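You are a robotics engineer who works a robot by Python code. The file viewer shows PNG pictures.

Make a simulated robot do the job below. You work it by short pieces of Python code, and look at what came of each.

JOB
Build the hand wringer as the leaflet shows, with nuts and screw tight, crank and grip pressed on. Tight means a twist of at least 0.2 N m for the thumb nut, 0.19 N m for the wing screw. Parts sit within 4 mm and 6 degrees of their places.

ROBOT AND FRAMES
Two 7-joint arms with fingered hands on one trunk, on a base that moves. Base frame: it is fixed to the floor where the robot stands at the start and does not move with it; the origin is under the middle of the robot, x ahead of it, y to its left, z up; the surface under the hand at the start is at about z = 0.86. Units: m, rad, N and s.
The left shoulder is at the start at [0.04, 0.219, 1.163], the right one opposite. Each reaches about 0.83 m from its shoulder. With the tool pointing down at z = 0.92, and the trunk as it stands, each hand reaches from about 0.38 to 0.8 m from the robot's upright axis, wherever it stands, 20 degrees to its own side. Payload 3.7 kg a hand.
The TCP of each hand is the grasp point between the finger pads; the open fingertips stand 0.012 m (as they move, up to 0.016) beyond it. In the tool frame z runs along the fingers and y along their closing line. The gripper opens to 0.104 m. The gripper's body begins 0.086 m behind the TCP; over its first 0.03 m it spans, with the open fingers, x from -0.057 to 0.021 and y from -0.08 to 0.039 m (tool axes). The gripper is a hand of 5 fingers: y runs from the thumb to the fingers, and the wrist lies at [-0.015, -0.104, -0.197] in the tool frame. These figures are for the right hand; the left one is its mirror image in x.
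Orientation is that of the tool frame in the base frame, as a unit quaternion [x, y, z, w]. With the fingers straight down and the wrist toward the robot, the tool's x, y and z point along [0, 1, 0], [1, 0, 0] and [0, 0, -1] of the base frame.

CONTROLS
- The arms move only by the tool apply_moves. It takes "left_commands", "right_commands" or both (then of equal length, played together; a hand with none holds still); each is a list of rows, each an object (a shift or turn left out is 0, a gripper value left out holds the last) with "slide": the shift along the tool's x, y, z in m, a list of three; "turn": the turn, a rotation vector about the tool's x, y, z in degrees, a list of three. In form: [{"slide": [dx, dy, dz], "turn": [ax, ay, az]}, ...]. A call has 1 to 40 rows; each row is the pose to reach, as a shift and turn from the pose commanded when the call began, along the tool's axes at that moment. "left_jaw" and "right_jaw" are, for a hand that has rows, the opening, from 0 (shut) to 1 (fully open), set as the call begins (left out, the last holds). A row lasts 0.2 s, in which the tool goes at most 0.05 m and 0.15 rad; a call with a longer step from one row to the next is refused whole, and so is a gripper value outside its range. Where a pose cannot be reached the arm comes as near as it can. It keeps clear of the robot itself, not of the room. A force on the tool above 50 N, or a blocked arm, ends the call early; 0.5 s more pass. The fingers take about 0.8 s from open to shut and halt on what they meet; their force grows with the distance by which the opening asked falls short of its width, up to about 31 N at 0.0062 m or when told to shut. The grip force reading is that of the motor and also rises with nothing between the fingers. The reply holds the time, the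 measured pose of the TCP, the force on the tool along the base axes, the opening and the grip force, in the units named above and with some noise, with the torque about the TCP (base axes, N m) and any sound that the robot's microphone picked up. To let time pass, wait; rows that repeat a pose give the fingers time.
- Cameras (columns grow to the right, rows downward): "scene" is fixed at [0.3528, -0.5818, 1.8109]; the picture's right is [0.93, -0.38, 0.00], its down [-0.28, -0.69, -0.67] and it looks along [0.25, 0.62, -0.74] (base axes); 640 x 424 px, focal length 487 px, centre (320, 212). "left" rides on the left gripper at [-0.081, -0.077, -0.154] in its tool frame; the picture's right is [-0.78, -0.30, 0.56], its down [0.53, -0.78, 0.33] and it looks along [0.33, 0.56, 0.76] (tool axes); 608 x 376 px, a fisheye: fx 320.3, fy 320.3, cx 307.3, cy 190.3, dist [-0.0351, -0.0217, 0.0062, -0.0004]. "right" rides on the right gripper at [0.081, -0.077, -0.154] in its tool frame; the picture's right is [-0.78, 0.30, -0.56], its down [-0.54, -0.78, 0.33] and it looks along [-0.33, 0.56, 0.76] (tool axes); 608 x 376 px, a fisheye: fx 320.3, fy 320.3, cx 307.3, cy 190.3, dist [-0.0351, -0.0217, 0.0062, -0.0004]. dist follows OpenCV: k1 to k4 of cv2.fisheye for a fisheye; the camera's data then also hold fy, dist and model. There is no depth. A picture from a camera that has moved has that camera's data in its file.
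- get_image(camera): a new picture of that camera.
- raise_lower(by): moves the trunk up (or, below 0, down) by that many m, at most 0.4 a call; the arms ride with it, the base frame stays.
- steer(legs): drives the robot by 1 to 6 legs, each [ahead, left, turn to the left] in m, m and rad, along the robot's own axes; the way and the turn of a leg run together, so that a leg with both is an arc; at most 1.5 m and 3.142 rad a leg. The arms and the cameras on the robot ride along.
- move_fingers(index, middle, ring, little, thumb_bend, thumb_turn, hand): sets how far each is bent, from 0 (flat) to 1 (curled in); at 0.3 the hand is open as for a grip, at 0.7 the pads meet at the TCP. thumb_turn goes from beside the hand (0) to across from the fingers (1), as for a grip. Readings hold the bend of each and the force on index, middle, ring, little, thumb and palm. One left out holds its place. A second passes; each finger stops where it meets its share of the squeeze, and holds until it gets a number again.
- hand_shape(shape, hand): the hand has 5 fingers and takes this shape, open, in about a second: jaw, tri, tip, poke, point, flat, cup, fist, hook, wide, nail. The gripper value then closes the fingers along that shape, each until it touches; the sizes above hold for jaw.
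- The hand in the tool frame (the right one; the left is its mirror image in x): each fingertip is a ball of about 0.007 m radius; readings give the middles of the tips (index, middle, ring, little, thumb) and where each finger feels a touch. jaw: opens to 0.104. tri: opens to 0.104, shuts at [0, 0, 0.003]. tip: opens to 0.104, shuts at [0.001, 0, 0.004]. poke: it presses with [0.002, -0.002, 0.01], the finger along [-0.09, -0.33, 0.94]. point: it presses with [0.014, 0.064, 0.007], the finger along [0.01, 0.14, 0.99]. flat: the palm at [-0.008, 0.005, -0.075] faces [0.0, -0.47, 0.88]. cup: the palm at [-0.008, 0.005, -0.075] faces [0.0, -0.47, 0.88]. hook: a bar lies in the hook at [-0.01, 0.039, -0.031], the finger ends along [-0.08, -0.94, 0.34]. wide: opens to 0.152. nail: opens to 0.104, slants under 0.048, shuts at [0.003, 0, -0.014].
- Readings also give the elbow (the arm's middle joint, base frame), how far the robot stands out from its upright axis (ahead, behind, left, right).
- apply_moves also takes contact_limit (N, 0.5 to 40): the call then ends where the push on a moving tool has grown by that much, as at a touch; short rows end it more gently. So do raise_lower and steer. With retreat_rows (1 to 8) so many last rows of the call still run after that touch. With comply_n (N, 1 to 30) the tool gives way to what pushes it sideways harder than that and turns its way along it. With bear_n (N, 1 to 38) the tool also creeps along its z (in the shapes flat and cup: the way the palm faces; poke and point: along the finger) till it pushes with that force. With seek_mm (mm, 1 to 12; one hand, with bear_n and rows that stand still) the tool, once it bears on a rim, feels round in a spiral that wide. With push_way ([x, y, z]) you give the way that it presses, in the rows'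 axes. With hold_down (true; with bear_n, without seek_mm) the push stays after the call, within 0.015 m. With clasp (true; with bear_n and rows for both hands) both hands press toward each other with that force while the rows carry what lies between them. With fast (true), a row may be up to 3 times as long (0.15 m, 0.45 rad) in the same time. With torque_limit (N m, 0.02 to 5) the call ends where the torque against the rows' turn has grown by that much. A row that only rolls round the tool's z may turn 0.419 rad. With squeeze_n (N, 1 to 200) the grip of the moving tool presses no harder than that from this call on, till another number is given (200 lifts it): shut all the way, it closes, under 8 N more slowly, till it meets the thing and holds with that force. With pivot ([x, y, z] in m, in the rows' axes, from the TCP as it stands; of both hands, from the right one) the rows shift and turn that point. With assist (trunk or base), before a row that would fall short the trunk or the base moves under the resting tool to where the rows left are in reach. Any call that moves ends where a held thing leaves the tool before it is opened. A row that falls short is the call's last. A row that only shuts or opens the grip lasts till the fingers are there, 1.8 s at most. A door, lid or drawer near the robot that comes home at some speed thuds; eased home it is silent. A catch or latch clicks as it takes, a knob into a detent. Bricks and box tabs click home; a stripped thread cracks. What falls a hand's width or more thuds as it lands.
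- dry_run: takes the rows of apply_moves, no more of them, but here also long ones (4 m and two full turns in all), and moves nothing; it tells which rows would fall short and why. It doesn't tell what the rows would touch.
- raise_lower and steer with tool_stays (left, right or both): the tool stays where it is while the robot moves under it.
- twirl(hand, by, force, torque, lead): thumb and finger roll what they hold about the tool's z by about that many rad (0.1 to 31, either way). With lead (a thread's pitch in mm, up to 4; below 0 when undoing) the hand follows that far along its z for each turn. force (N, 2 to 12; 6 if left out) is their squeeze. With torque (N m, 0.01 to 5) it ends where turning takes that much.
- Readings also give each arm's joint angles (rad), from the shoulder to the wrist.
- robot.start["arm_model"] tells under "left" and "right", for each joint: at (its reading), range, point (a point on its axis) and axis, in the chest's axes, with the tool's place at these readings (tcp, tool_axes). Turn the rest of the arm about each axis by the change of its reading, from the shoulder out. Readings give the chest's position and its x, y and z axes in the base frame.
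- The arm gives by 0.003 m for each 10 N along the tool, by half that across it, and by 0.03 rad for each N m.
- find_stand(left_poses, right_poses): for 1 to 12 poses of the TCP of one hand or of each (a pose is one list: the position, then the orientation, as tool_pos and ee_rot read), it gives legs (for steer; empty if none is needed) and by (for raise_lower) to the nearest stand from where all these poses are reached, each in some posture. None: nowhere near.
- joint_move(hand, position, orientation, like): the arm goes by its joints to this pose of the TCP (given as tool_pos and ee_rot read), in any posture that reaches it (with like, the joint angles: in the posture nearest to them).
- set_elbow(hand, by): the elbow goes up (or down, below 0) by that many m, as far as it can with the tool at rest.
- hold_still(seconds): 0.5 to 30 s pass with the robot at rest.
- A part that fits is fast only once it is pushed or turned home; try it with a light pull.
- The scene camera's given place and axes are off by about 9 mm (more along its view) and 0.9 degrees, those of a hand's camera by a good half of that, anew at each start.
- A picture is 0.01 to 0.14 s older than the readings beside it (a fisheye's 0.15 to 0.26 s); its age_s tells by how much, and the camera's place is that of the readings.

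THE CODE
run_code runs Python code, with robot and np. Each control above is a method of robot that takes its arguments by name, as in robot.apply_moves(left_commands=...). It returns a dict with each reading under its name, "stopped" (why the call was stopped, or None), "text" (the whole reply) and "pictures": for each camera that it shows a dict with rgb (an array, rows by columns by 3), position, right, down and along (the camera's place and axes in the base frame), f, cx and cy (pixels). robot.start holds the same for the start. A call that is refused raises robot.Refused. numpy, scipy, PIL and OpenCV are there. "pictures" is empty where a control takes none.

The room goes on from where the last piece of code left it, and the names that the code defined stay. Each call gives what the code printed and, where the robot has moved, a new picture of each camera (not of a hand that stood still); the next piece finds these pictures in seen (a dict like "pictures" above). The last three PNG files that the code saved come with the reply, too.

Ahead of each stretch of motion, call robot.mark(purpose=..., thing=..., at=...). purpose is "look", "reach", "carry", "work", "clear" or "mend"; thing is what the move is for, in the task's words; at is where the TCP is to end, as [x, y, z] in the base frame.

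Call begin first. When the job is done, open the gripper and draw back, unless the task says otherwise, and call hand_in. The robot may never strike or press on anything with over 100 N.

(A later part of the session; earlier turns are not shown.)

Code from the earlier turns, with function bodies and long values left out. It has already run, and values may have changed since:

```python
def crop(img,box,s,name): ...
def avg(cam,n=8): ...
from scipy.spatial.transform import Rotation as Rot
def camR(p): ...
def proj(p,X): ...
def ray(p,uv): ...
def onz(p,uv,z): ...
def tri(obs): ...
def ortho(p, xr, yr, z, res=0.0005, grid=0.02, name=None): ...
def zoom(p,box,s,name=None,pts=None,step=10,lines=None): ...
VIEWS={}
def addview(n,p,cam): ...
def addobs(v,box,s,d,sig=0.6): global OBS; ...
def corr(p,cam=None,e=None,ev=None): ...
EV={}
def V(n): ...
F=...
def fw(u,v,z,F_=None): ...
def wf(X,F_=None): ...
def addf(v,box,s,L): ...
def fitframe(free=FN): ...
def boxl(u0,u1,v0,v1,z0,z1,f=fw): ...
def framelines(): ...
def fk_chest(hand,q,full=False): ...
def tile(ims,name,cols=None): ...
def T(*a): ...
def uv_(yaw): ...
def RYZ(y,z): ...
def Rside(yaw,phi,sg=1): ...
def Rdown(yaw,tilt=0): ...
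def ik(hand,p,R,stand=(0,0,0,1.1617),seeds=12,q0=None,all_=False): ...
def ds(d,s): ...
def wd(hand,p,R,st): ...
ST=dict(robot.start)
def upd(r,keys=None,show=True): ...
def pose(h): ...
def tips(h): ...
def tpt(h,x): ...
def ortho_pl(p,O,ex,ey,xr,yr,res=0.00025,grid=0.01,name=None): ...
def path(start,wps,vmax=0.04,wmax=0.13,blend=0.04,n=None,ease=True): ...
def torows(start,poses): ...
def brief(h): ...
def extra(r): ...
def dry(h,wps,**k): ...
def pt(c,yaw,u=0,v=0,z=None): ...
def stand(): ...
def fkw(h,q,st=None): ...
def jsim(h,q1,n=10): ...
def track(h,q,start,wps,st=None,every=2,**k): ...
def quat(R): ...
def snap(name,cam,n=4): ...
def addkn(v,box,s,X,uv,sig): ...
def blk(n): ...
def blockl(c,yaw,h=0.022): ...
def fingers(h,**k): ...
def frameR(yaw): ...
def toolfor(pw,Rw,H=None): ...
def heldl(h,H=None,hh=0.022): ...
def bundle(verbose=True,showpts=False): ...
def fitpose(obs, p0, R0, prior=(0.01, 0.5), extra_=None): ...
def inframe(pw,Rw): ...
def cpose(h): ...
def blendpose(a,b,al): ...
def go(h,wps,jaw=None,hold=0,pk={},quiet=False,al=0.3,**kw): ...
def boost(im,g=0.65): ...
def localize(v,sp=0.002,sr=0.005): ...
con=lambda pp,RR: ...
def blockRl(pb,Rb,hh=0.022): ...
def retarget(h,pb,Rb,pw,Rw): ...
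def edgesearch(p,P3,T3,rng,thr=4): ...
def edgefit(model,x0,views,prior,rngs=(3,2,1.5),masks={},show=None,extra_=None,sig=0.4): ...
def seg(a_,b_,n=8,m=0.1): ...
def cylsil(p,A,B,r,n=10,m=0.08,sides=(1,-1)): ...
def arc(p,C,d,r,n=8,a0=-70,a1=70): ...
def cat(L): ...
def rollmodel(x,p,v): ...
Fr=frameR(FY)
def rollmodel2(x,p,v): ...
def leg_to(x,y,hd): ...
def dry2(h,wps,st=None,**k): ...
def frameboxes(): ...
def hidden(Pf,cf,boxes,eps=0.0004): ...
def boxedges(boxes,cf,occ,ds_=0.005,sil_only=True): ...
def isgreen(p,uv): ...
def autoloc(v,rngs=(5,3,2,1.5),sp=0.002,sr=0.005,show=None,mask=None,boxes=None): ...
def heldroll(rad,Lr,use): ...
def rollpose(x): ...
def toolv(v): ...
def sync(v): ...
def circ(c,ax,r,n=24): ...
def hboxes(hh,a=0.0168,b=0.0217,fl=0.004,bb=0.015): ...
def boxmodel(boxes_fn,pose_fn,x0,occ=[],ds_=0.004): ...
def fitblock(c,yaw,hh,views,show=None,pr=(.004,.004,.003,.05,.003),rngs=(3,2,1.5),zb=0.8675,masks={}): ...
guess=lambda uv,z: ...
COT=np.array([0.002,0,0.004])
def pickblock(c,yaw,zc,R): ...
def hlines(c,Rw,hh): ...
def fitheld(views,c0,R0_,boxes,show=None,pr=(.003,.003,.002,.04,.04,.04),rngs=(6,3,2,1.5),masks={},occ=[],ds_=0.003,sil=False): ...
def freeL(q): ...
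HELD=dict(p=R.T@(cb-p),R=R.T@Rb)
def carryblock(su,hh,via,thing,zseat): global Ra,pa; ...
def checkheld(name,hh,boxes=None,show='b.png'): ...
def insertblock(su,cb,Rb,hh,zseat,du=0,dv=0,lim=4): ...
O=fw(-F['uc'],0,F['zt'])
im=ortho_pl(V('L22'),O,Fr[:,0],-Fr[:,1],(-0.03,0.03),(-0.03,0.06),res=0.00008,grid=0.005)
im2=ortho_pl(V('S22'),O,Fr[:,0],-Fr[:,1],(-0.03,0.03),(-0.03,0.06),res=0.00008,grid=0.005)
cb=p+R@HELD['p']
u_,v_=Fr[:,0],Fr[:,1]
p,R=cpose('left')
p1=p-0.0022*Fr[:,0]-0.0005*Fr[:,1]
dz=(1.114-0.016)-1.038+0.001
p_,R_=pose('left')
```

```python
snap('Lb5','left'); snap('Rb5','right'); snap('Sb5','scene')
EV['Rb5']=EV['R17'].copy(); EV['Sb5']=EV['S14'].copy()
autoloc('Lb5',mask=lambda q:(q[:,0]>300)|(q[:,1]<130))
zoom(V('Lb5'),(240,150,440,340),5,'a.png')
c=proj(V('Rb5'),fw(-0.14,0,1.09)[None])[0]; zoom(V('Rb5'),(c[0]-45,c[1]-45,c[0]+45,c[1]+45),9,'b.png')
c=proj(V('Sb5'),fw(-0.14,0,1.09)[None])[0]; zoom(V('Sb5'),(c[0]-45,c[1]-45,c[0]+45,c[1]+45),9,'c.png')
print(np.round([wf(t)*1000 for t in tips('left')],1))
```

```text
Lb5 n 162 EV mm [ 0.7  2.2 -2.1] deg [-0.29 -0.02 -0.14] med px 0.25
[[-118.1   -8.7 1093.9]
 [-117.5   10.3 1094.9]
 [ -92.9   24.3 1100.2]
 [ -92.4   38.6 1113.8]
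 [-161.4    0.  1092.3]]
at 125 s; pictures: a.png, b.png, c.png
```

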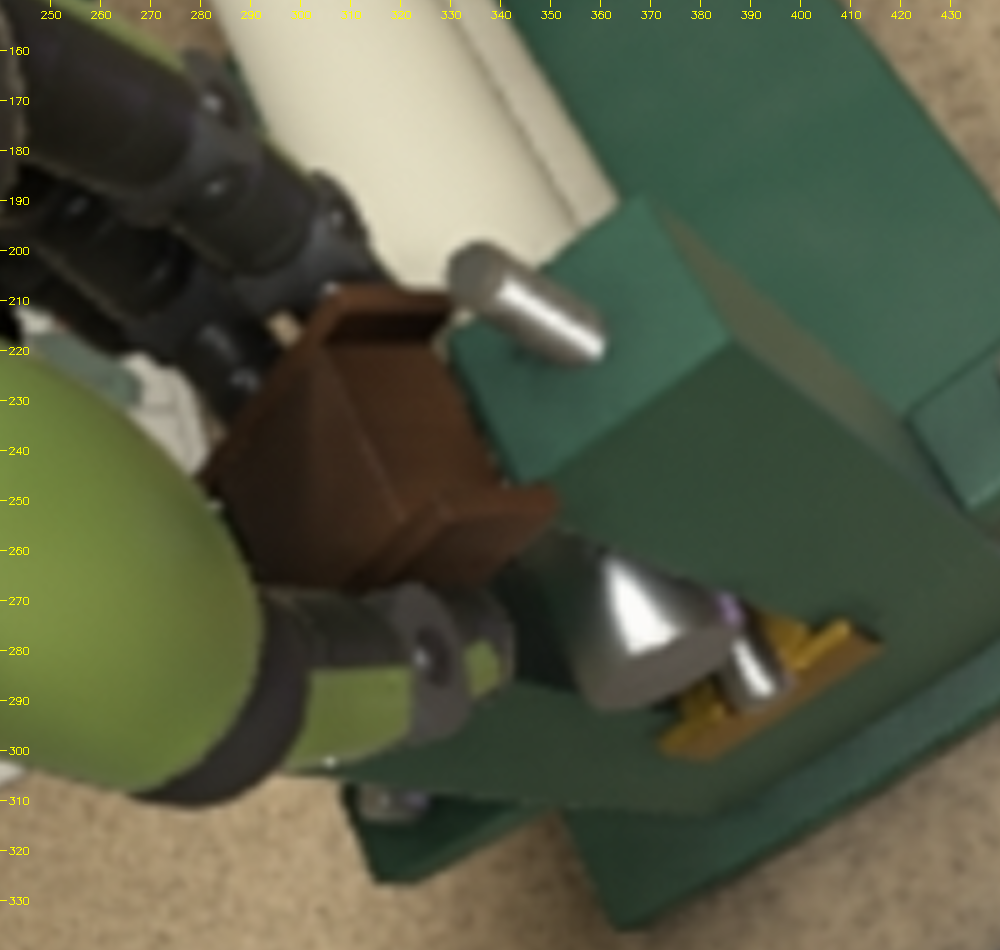

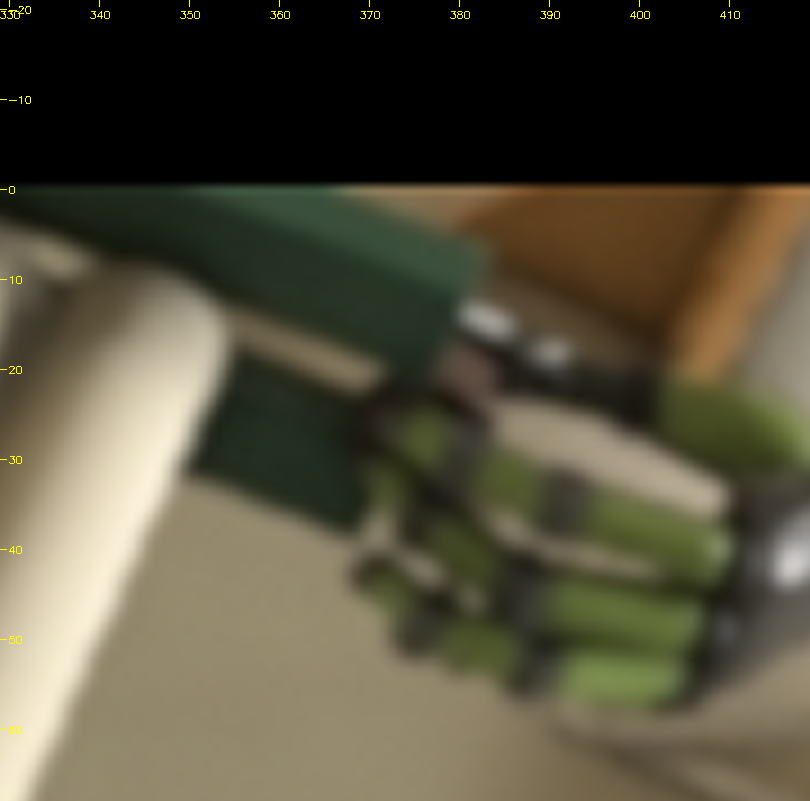

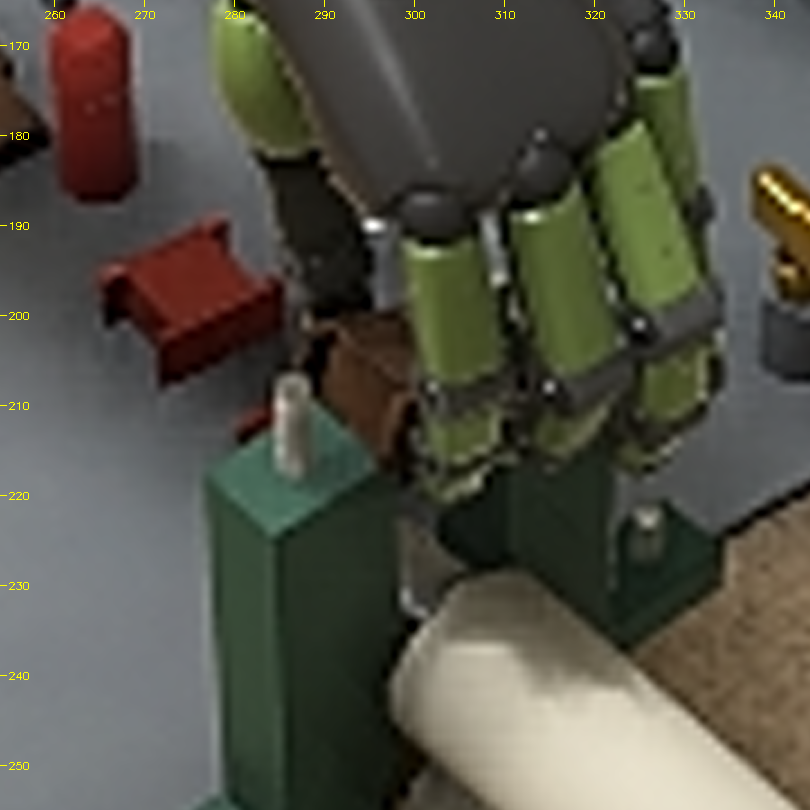

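```python
p,R=toolv('Lb5')
cb,Rb=fitheld(['Lb5'],p+R@HELD['p'],R@HELD['R'],hboxes(0.016),'a.png',masks={'Lb5':freeL},pr=(.002,.002,.002,.04,.04,.04),rngs=(4,3,2,1.5))
inframe(cb,Rb)
zoom(V('Lb5'),(260,180,400,300),8,'b.png',lines=hlines(cb,Rb,0.016)+framelines())
```

```text
n {'Lb5': 22} med res px 0.25
  in frame mm [-143.    -1.6 1107.9] rot u,v,z deg [-2.  -2.1 -1.6]
at 125 s; pictures: a.png, b.png
```

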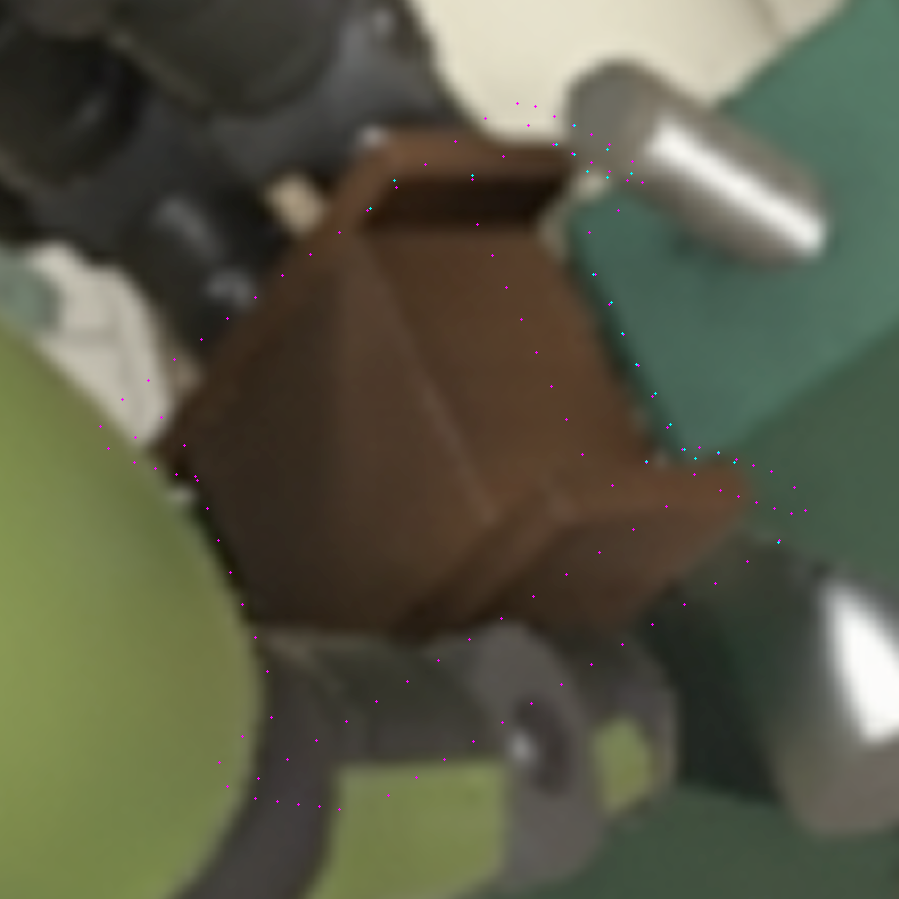

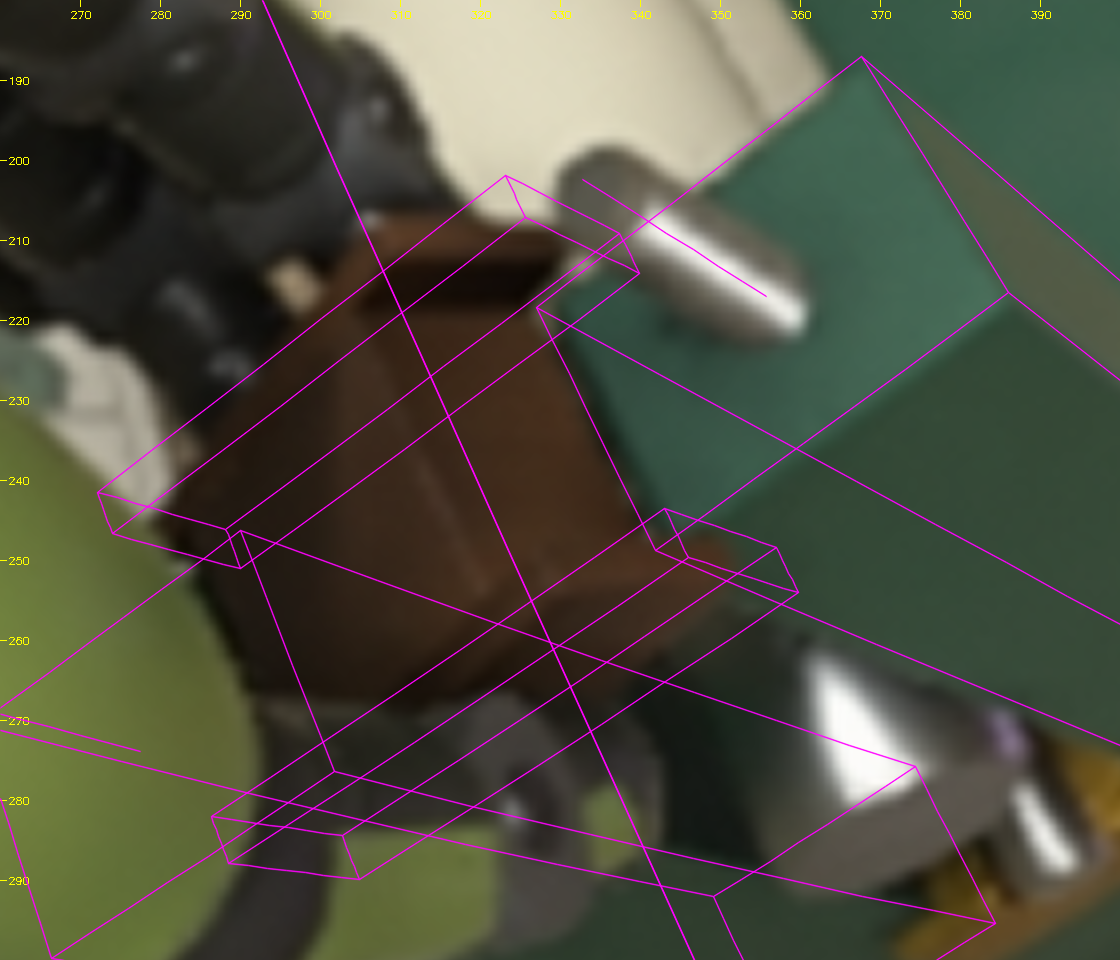

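```python
vv=dict(V('Lb5')); vv['rgb']=boost(vv['rgb'])
zoom(vv,(270,195,365,280),12,'a.png',step=5)
print([k for k in VIEWS][-8:])
```

```text
['R21', 'S21', 'L22', 'R22', 'S22', 'Lb5', 'Rb5', 'Sb5']
at 125 s; pictures: a.png
```

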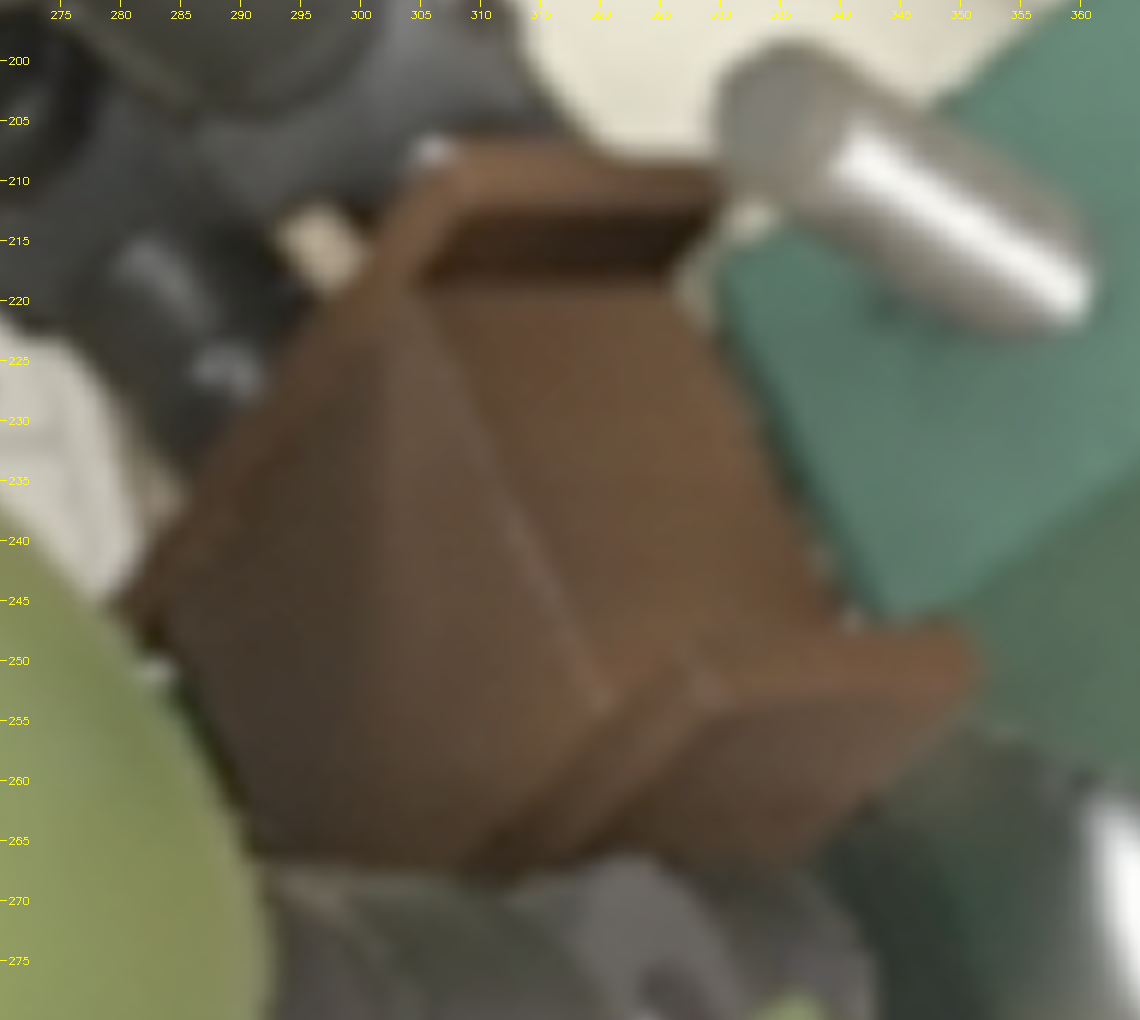

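```python
bx=(270,195)
ob=[('Lb5',bx,12,np.array(l)/1000,uv) for l,uv in [((16.8,-21.7,0),(440,140)),((12.8,-21.7,0),(462,208)),((12.8,-21.7,-16),(722,212)),((12.8,-15,0),(415,288)),((12.8,-15,-16),(672,285)),((-12.8,-21.7,0),(685,640)),((-16.8,-21.7,0),(712,712)),((-16.8,-21.7,-16),(985,685)),((-12.8,-21.7,-16),(955,617)),((16.8,21.7,0),(105,603))]]
p,R=toolv('Lb5')
cb,Rb=fitpose(ob,p+R@HELD['p'],R@HELD['R'],prior=(0.004,0.6))
inframe(cb,Rb)
cb,Rb=fitheld(['Lb5'],cb,Rb,hboxes(0.016),'a.png',masks={'Lb5':freeL},pr=(.002,.002,.002,.04,.04,.04),rngs=(2,1.5))
inframe(cb,Rb)
for l in [(0,-15,-16),(0,15,-16),(0,-15,0),(0,15,0),(0,0,-8),(14.8,-21.7,-16),(14.8,21.7,-16),(-14.8,-21.7,-16),(-14.8,21.7,-16)]: print(l,np.round(wf(cb+Rb@np.array(l)/1000)*1000,1))
zoom(vv,(260,180,400,300),8,'b.png',lines=hlines(cb,Rb,0.016)+framelines())
print(np.round(wf(p)*1000,1))
```

```text
res [ 0.4 -0.   1.3 -0.5  0.9 -1.4 -0.1 -0.1 -0.5 -0.7 -0.3  0.5  0.5  0.7 -0.7 -0.1 -1.3 -0.2  0.   1.9]
  in frame mm [-140.6    5.3 1102.5] rot u,v,z deg [-25.1  -4.2  -2.3]
n {'Lb5': 42} med res px 0.34
  in frame mm [-140.7    5.1 1101.6] rot u,v,z deg [-27.1  -1.9  -1.4]
(0, -15, -16) [-140.7  -15.6 1094.2]
(0, 15, -16) [-139.8   11.1 1080.6]
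(0, -15, 0) [-141.2   -8.3 1108.5]
(0, 15, 0) [-140.3   18.4 1094.8]
(0, 0, -8) [-140.5    1.4 1094.5]
(14.8, -21.7, -16) [-126.2  -21.8 1097.8]
(14.8, 21.7, -16) [-124.8   16.9 1078.1]
(-14.8, -21.7, -16) [-155.7  -21.3 1096.7]
(-14.8, 21.7, -16) [-154.4   17.3 1077. ]
[-141.5    0.2 1097.3]
at 125 s; pictures: a.png, b.png
```

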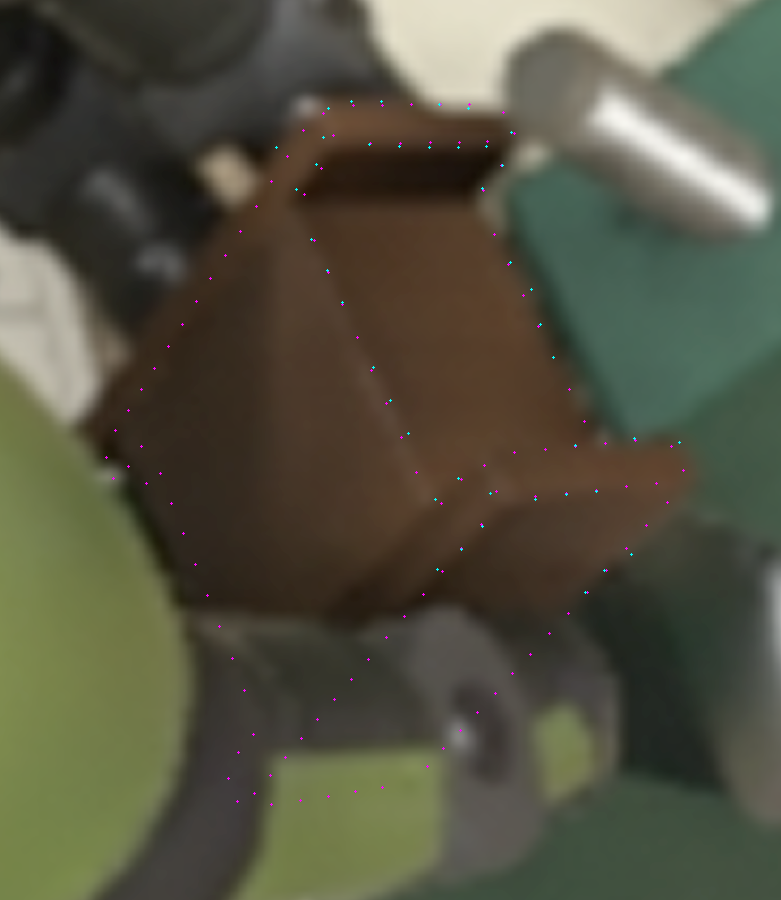

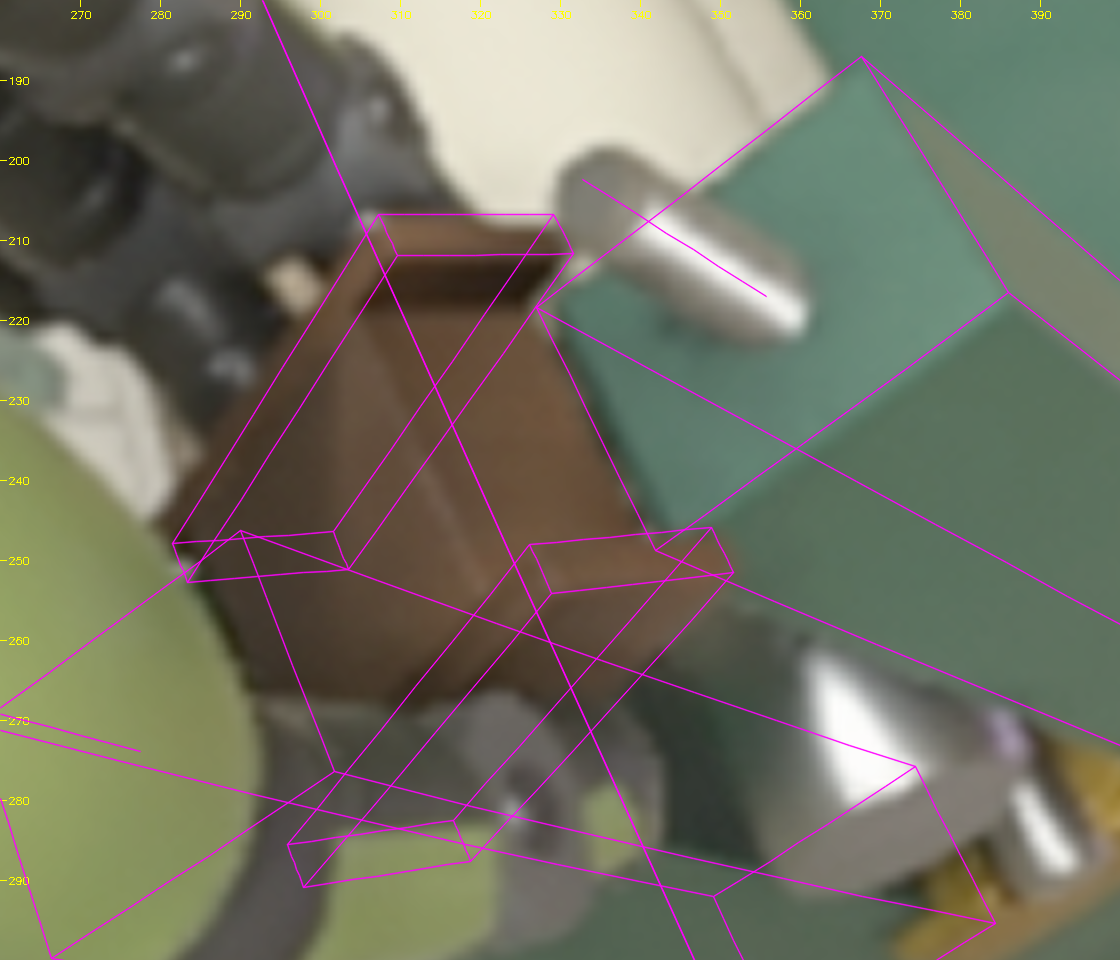

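```python
cc=cb+Rb@np.array([0,0,-0.008])   # block centre (vision)
def rotu(d): return Rot.from_rotvec(Fr[:,0]*np.radians(d)).as_matrix()
pA,RA=cpose('left'); ccA,RbA=cc.copy(),Rb.copy()
def stage(u,v,z,th):
    D=rotu(th)@Fr@RbA.T
    return fw(u/1000,v/1000,z/1000)+D@(pA-ccA),D@RA
w1=stage(-140.4,1.5,1098.8,-18); w2=stage(-140.3,1.6,1101.0,-9)
w3=stage(-140.3,1.3,1096.5,-3); w4=stage(-140.3,1.0,1088,0); w5=stage(-140.3,1.0,1055,0)
print(dry2('left',[w1,w2,w3,w4,w5],blend=0))
robot.mark(purpose='mend',thing='brown block into left slot',at=[float(t) for t in w2[0]])
r=go('left',[w1,w2],pk=dict(vmax=0.003,wmax=0.05,blend=0),contact_limit=3.5,hold=1,al=0)
```

```text
every row is in reach
  >> left_touch: [[-0.007, 0.0172, 0.0061], [0.0107, 0.0165, 0.0058], -, -, [-0.0012, -0.0157, 0.0042]] | left joints allow a turn about the tool's z of: [3.142, -2.618]
left t 126.7 p [0.5784, 0.0286, 1.1043] F [-0.5, -0.8, 0.2] M [0.03, -0.02, 0.0] w 0.0289 ff [6.2, 4.7, 0.0, 0.0, 10.5, 0.0] q [2.267, 1.312, -1.812, 2.225, 1.71, -1.161, -0.105]
  err mm [-1.   1.9 -0.2] deg [ 0.09  0.04 -0.36]
at 127 s; pictures: scene, left
```

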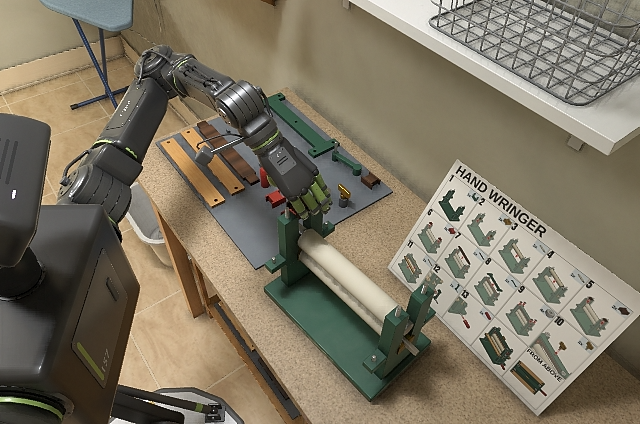

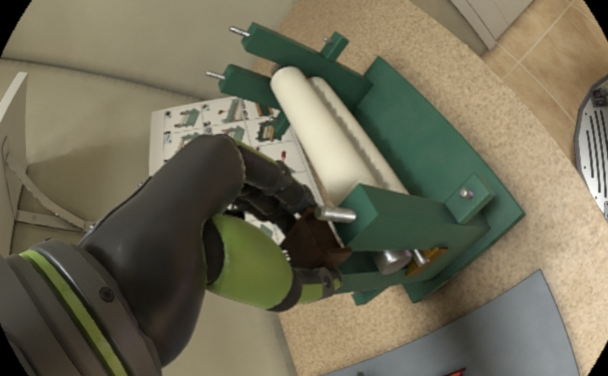

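```python
snap('Lb6','left'); autoloc('Lb6',mask=lambda q:(q[:,0]>300)|(q[:,1]<130))
p5,R5=toolv('Lb5'); HB=dict(p=R5.T@(cb-p5),R=R5.T@Rb)
p,R=toolv('Lb6')
cb6,Rb6=fitheld(['Lb6'],p+R@HB['p'],R@HB['R'],hboxes(0.016),None,masks={'Lb6':freeL},pr=(.001,.001,.001,.04,.04,.04),rngs=(2,1.5))
inframe(cb6,Rb6); inframe(p+R@HB['p'],R@HB['R'])
for l in [(0,-15,-16),(0,15,-16),(0,-15,0),(0,15,0),(0,0,-8)]: print(l,np.round(wf(cb6+Rb6@np.array(l)/1000)*1000,1))
vv=dict(V('Lb6')); vv['rgb']=boost(vv['rgb'],0.55)
zoom(vv,(270,180,390,290),9,'a.png')
zoom(vv,(270,180,390,290),9,'b.png',lines=hlines(cb6,Rb6,0.016)+framelines())
print(np.round(wf(p)*1000,1),np.round(wf(pose('left')[0])*1000,1),np.round(wf(cpose('left')[0])*1000,1))
```

```text
Lb6 n 147 EV mm [ 1.2  0.6 -2.9] deg [-0.37  0.35 -0.22] med px 0.19
n {'Lb6': 38} med res px 0.24
  in frame mm [-142.     1.5 1108.5] rot u,v,z deg [-9.5 -2.4  0.1]
  in frame mm [-141.3    2.1 1107.8] rot u,v,z deg [-9.4  0.1 -0.2]
(0, -15, -16) [-141.4  -16.  1095.2]
(0, 15, -16) [-141.3   13.6 1090.2]
(0, -15, 0) [-142.   -13.3 1111. ]
(0, 15, 0) [-142.    16.3 1106. ]
(0, 0, -8) [-141.7    0.1 1100.6]
[-142.2   -1.2 1102.1] [-141.2   -1.  1104.3] [-139.1   -0.7 1104.5]
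at 127 s; pictures: a.png, b.png
```

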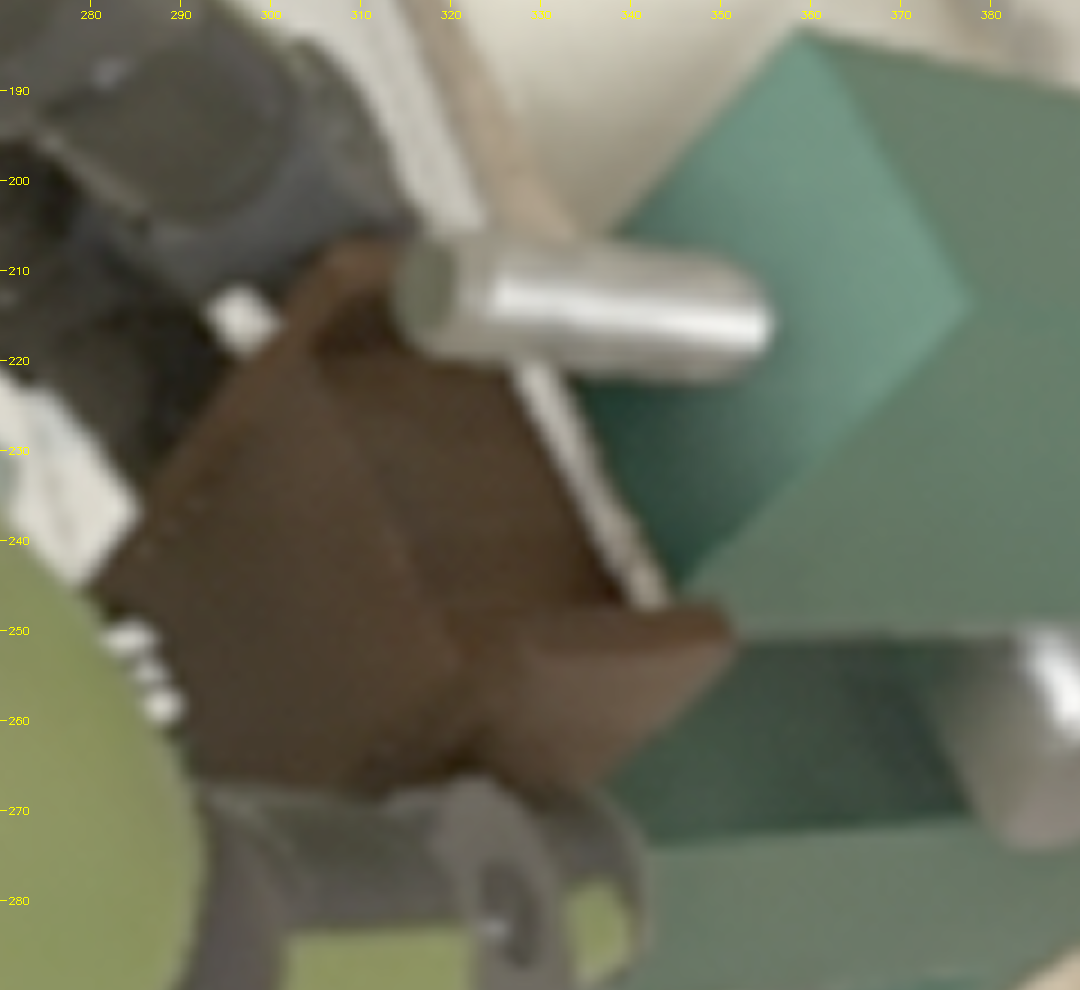

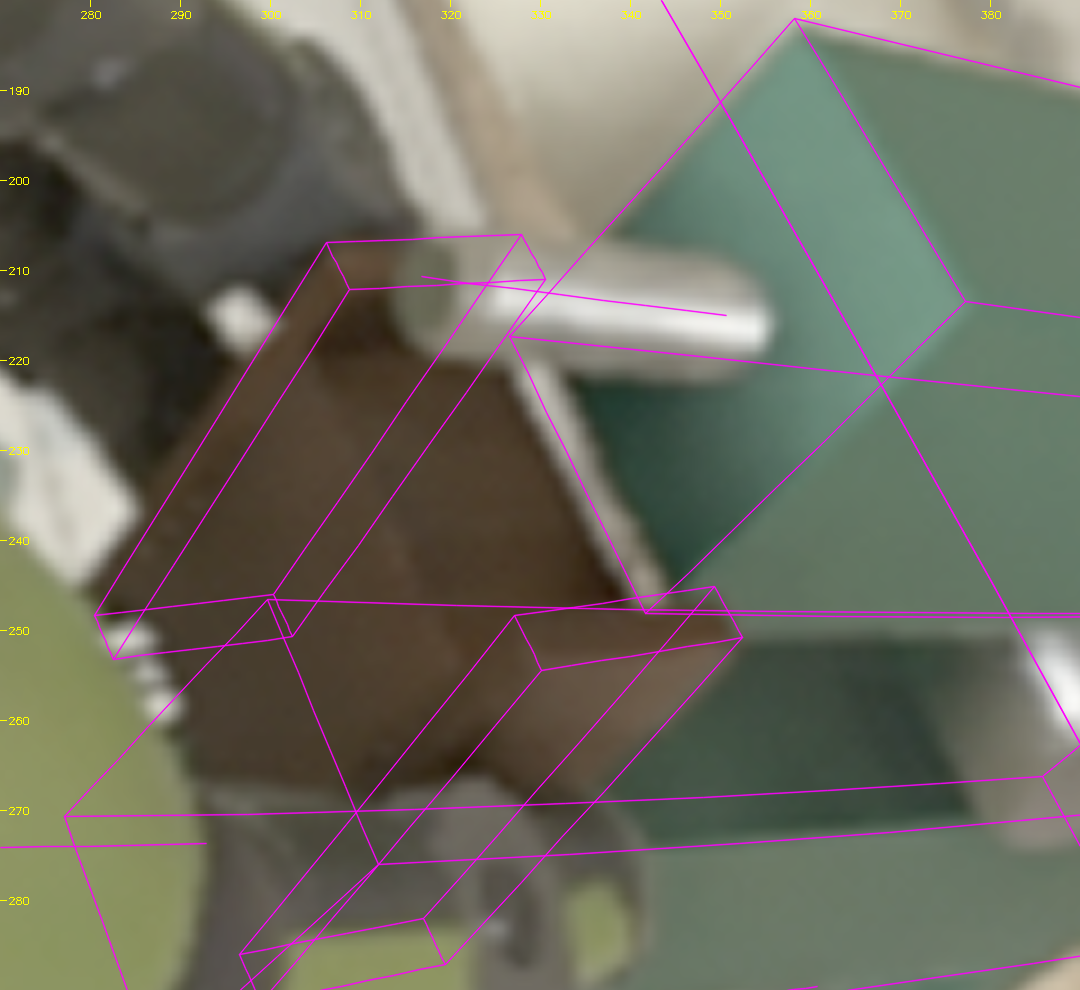

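```python
p,R=cpose('left')
robot.mark(purpose='mend',thing='brown block into left slot',at=[float(t) for t in p+0.002*Fr[:,1]])
r=go('left',[(p+0.0022*Fr[:,1]+0.0005*Fr[:,0],R)],pk=dict(vmax=0.0007,blend=0,ease=False),contact_limit=1.5,hold=1,al=0)
print('F frame',np.round(Fr.T@np.array(ST['left_contact_force']),2),np.round(wf(pose('left')[0])*1000,1))
snap('Lb7','left'); autoloc('Lb7',mask=lambda q:(q[:,0]>300)|(q[:,1]<130))
p,R=toolv('Lb7')
cb6,Rb6=fitheld(['Lb7'],p+R@HB['p'],R@HB['R'],hboxes(0.016),None,masks={'Lb7':freeL},pr=(.001,.001,.001,.04,.04,.04),rngs=(2,1.5))
inframe(cb6,Rb6); inframe(p+R@HB['p'],R@HB['R'])
for l in [(0,-15,-16),(0,15,-16),(0,-15,0),(0,15,0),(0,0,-8)]: print(l,np.round(wf(cb6+Rb6@np.array(l)/1000)*1000,1))
vv=dict(V('Lb7')); vv['rgb']=boost(vv['rgb'],0.55)
zoom(vv,(270,180,390,290),9,'a.png')
```

```text
>> left_touch: [[-0.0063, 0.0165, 0.006], [0.0112, 0.0167, 0.0058], -, -, [-0.0014, -0.0166, 0.0051]] | left joints allow a turn about the tool's z of: [3.142, -2.793]
left t 127.8 p [0.5818, 0.0287, 1.1044] F [-0.2, 0.0, 0.6] M [-0.01, -0.03, 0.01] w 0.0289 ff [6.3, 4.5, 0.0, 0.0, 10.6, 0.1] q [2.262, 1.309, -1.812, 2.215, 1.712, -1.161, -0.112]
  err mm [ 0.2  1.7 -0.1] deg [ 0.15  0.28 -0.22]
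F frame [-0.07 -0.19  0.6 ] [-140.2    2.3 1104.4]
Lb7 n 155 EV mm [ 0.6 -0.1 -2.7] deg [-0.24  0.09 -0.05] med px 0.22
n {'Lb7': 34} med res px 0.25
  in frame mm [-141.2    4.6 1108.7] rot u,v,z deg [-12.    0.8   0.8]
  in frame mm [-140.5    5.1 1108.3] rot u,v,z deg [-9.3  0.  -0.1]
(0, -15, -16) [-141.2  -13.3 1096.2]
(0, 15, -16) [-141.7   16.  1090. ]
(0, -15, 0) [-141.   -10.  1111.8]
(0, 15, 0) [-141.5   19.3 1105.6]
(0, 0, -8) [-141.4    3.  1100.9]
at 128 s; pictures: scene, a.png
```

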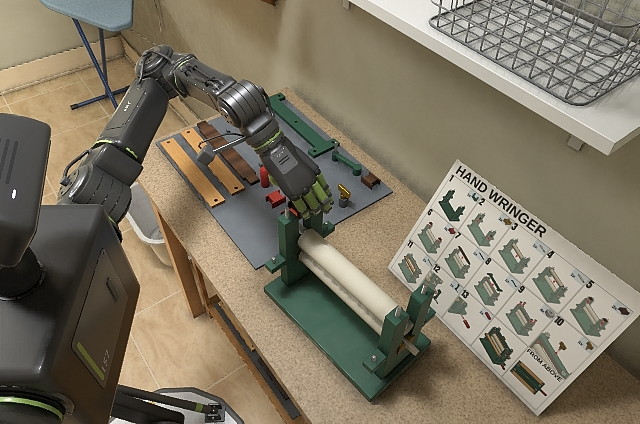

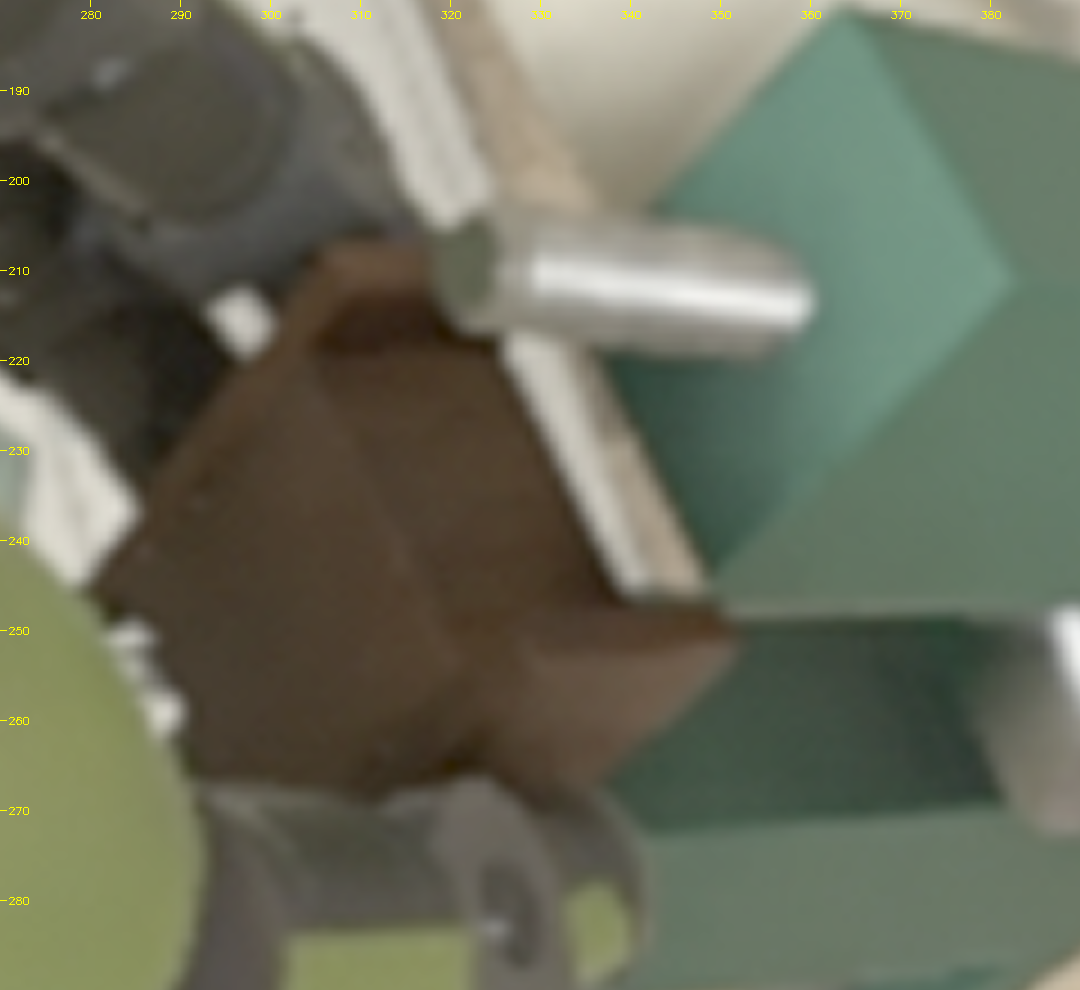

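```python
pA,RA=cpose('left'); RbA=rotu(-9.8)@Fr; ccA=fw(-0.1408,0.0030,1.1006)
w3=stage(-140.6,2.6,1096.0,-5); w4=stage(-140.4,1.8,1089,0); w5=stage(-140.4,1.8,1056,0)
print(dry2('left',[w3,w4,w5],blend=0))
robot.mark(purpose='carry',thing='brown block into left slot',at=[float(t) for t in w5[0]])
r=go('left',[w3,w4,w5],pk=dict(vmax=0.004,wmax=0.05,blend=0),contact_limit=3.5,al=0)
print('F frame',np.round(Fr.T@np.array(ST['left_contact_force']),2),np.round(wf(pose('left')[0])*1000,1))
```

```text
every row is in reach
STOPPED: stopped in row 14 (left hand): the force on the tool changed by as much as was asked; the commanded pose now lies on the row's line, as far along as the tool got
  >> left_touch: [[-0.0073, 0.0179, 0.0073], [0.0107, 0.016, 0.0057], -, -, [-0.0015, -0.0161, 0.0046]] | left joints allow a turn about the tool's z of: [3.491, -0.175] | stopped in row 14 (left hand): the force on the tool changed by as much as was asked; the commanded pose now lies on the row's line, as far along as the tool got
left t 131.3 p [0.5775, 0.0265, 1.0621] F [0.2, 0.0, 0.3] M [-0.04, 0.0, 0.01] w 0.0289 ff [7.0, 4.2, 0.1, 0.0, 10.4, 0.1] q [2.176, 1.344, -1.859, 2.402, 1.374, -1.096, 0.026]
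  err mm [-2.5  0.5  2.5] deg [ 0.34  0.09 -0.23]
F frame [0.07 0.19 0.3 ] [-139.5   -2.5 1062.1]
at 131 s; pictures: scene, left
```

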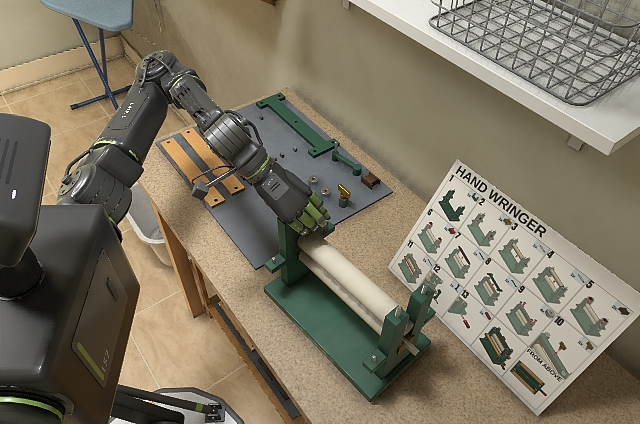

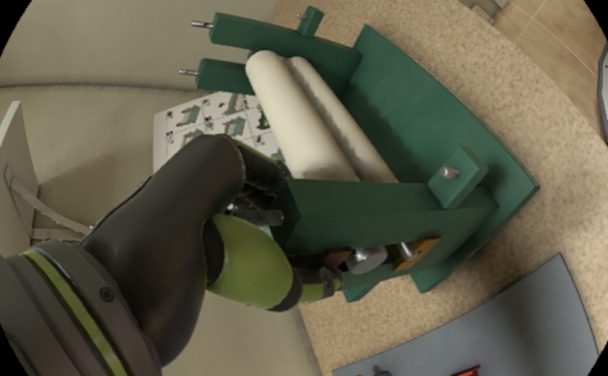

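```python
p,R=cpose('left')
robot.mark(purpose='clear',thing='brown block',at=[float(t) for t in p+[0,0,0.09]])
fingers('left',index=0.55,middle=0.55,thumb_bend=0.58)
snap('Lb8','left',2)
vv=dict(V('Lb8')); vv['rgb']=boost(vv['rgb'],0.55)
zoom(vv,(290,200,450,320),7,'a.png')
print(np.round([wf(t)*1000 for t in tips('left')],1))
```

```text
>> left_mean force: [-0.13, -0.15, 0.06] | left_touch: [[-0.0104, 0.0234, 0.0111], -, -, -, -] | right_mean force: [-0.03, -0.04, 0.0]
tips [[-0.0061, 0.0242, 0.0054], [0.0126, 0.0245, 0.0051], [0.0279, 0.0444, 0.0007], [0.0424, 0.0442, -0.0127], [0.0003, -0.0319, 0.0037]] bend [0.55, 0.55, 0.42, 0.43, 0.58, 1.0] w 0.0416 ff [0.5, 0.1, 0.0, 0.0, 0.0, 0.0] F [-0.1, -0.5, 0.2]
[[-115.9   -7.  1053.6]
 [-114.1    9.2 1062.8]
 [ -93.1   19.1 1073.3]
 [ -92.2   25.5 1091.9]
 [-171.3    1.8 1060.1]]
at 133 s; pictures: scene, left, a.png
```

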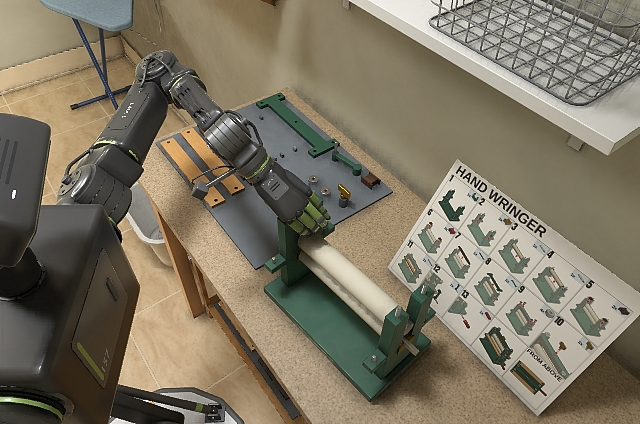

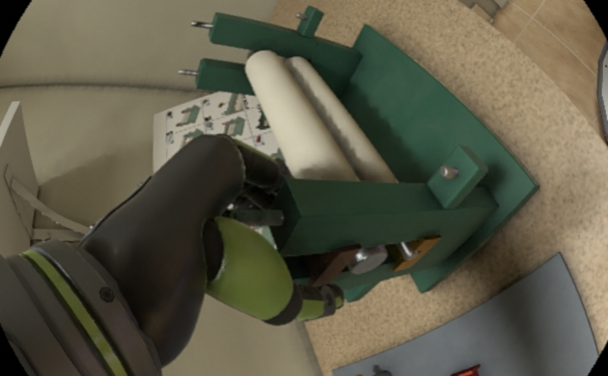

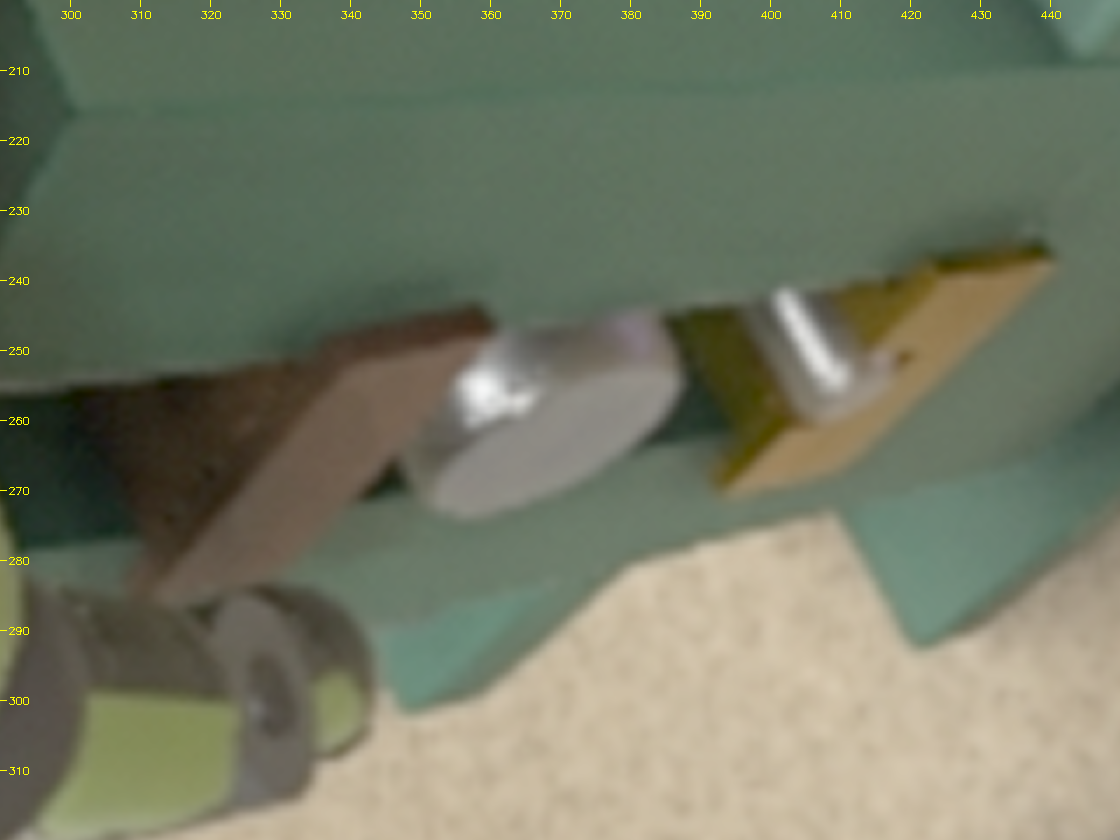

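```python
autoloc('Lb8',mask=lambda q:(q[:,0]>300)|(q[:,1]<130))
cbs,Rbs=fitheld(['Lb8'],fw(-F['uc'],0,1.054),Fr,[(-0.0168,-0.0128,-0.0217,0.0217,-0.016,0)],None,masks={'Lb8':lambda q:q[:,1]<283},pr=(.001,.001,.002,.04,.02,.02),rngs=(3,2,1.5))
inframe(cbs,Rbs)
vv=dict(V('Lb8')); vv['rgb']=boost(vv['rgb'],0.55)
zoom(vv,(290,200,450,320),7,'a.png',lines=hlines(cbs,Rbs,0.016)+framelines())
BR2c=np.array([0.8624,0.2372,0.884])
for yw in (14,):
  for tl in (0,8,15):
    R2=Rdown(yw,tl); p,R=cpose('left')
    wps=[(p+[0,0,0.085],R),(np.array([0.74,0.2,1.12]),R2),(BR2c+[0,0,0.07],R2),(BR2c,R2)]
    print(tl,dry2('left',wps))
print(Rdown(14,10))
```

```text
Lb8 n 117 EV mm [ 1.7  0.4 -1.1] deg [-0.06  0.18 -0.14] med px 0.25
n {'Lb8': 29} med res px 0.23
  in frame mm [-139.8   -0.2 1053.7] rot u,v,z deg [1.4 7.  1.3]
0 every row is in reach
8 every row is in reach
15 every row is in reach
[[-0.2419  0.9556  0.1685]
 [ 0.9703  0.2382  0.042 ]
 [ 0.      0.1736 -0.9848]]
at 133 s; pictures: scene, a.png
```

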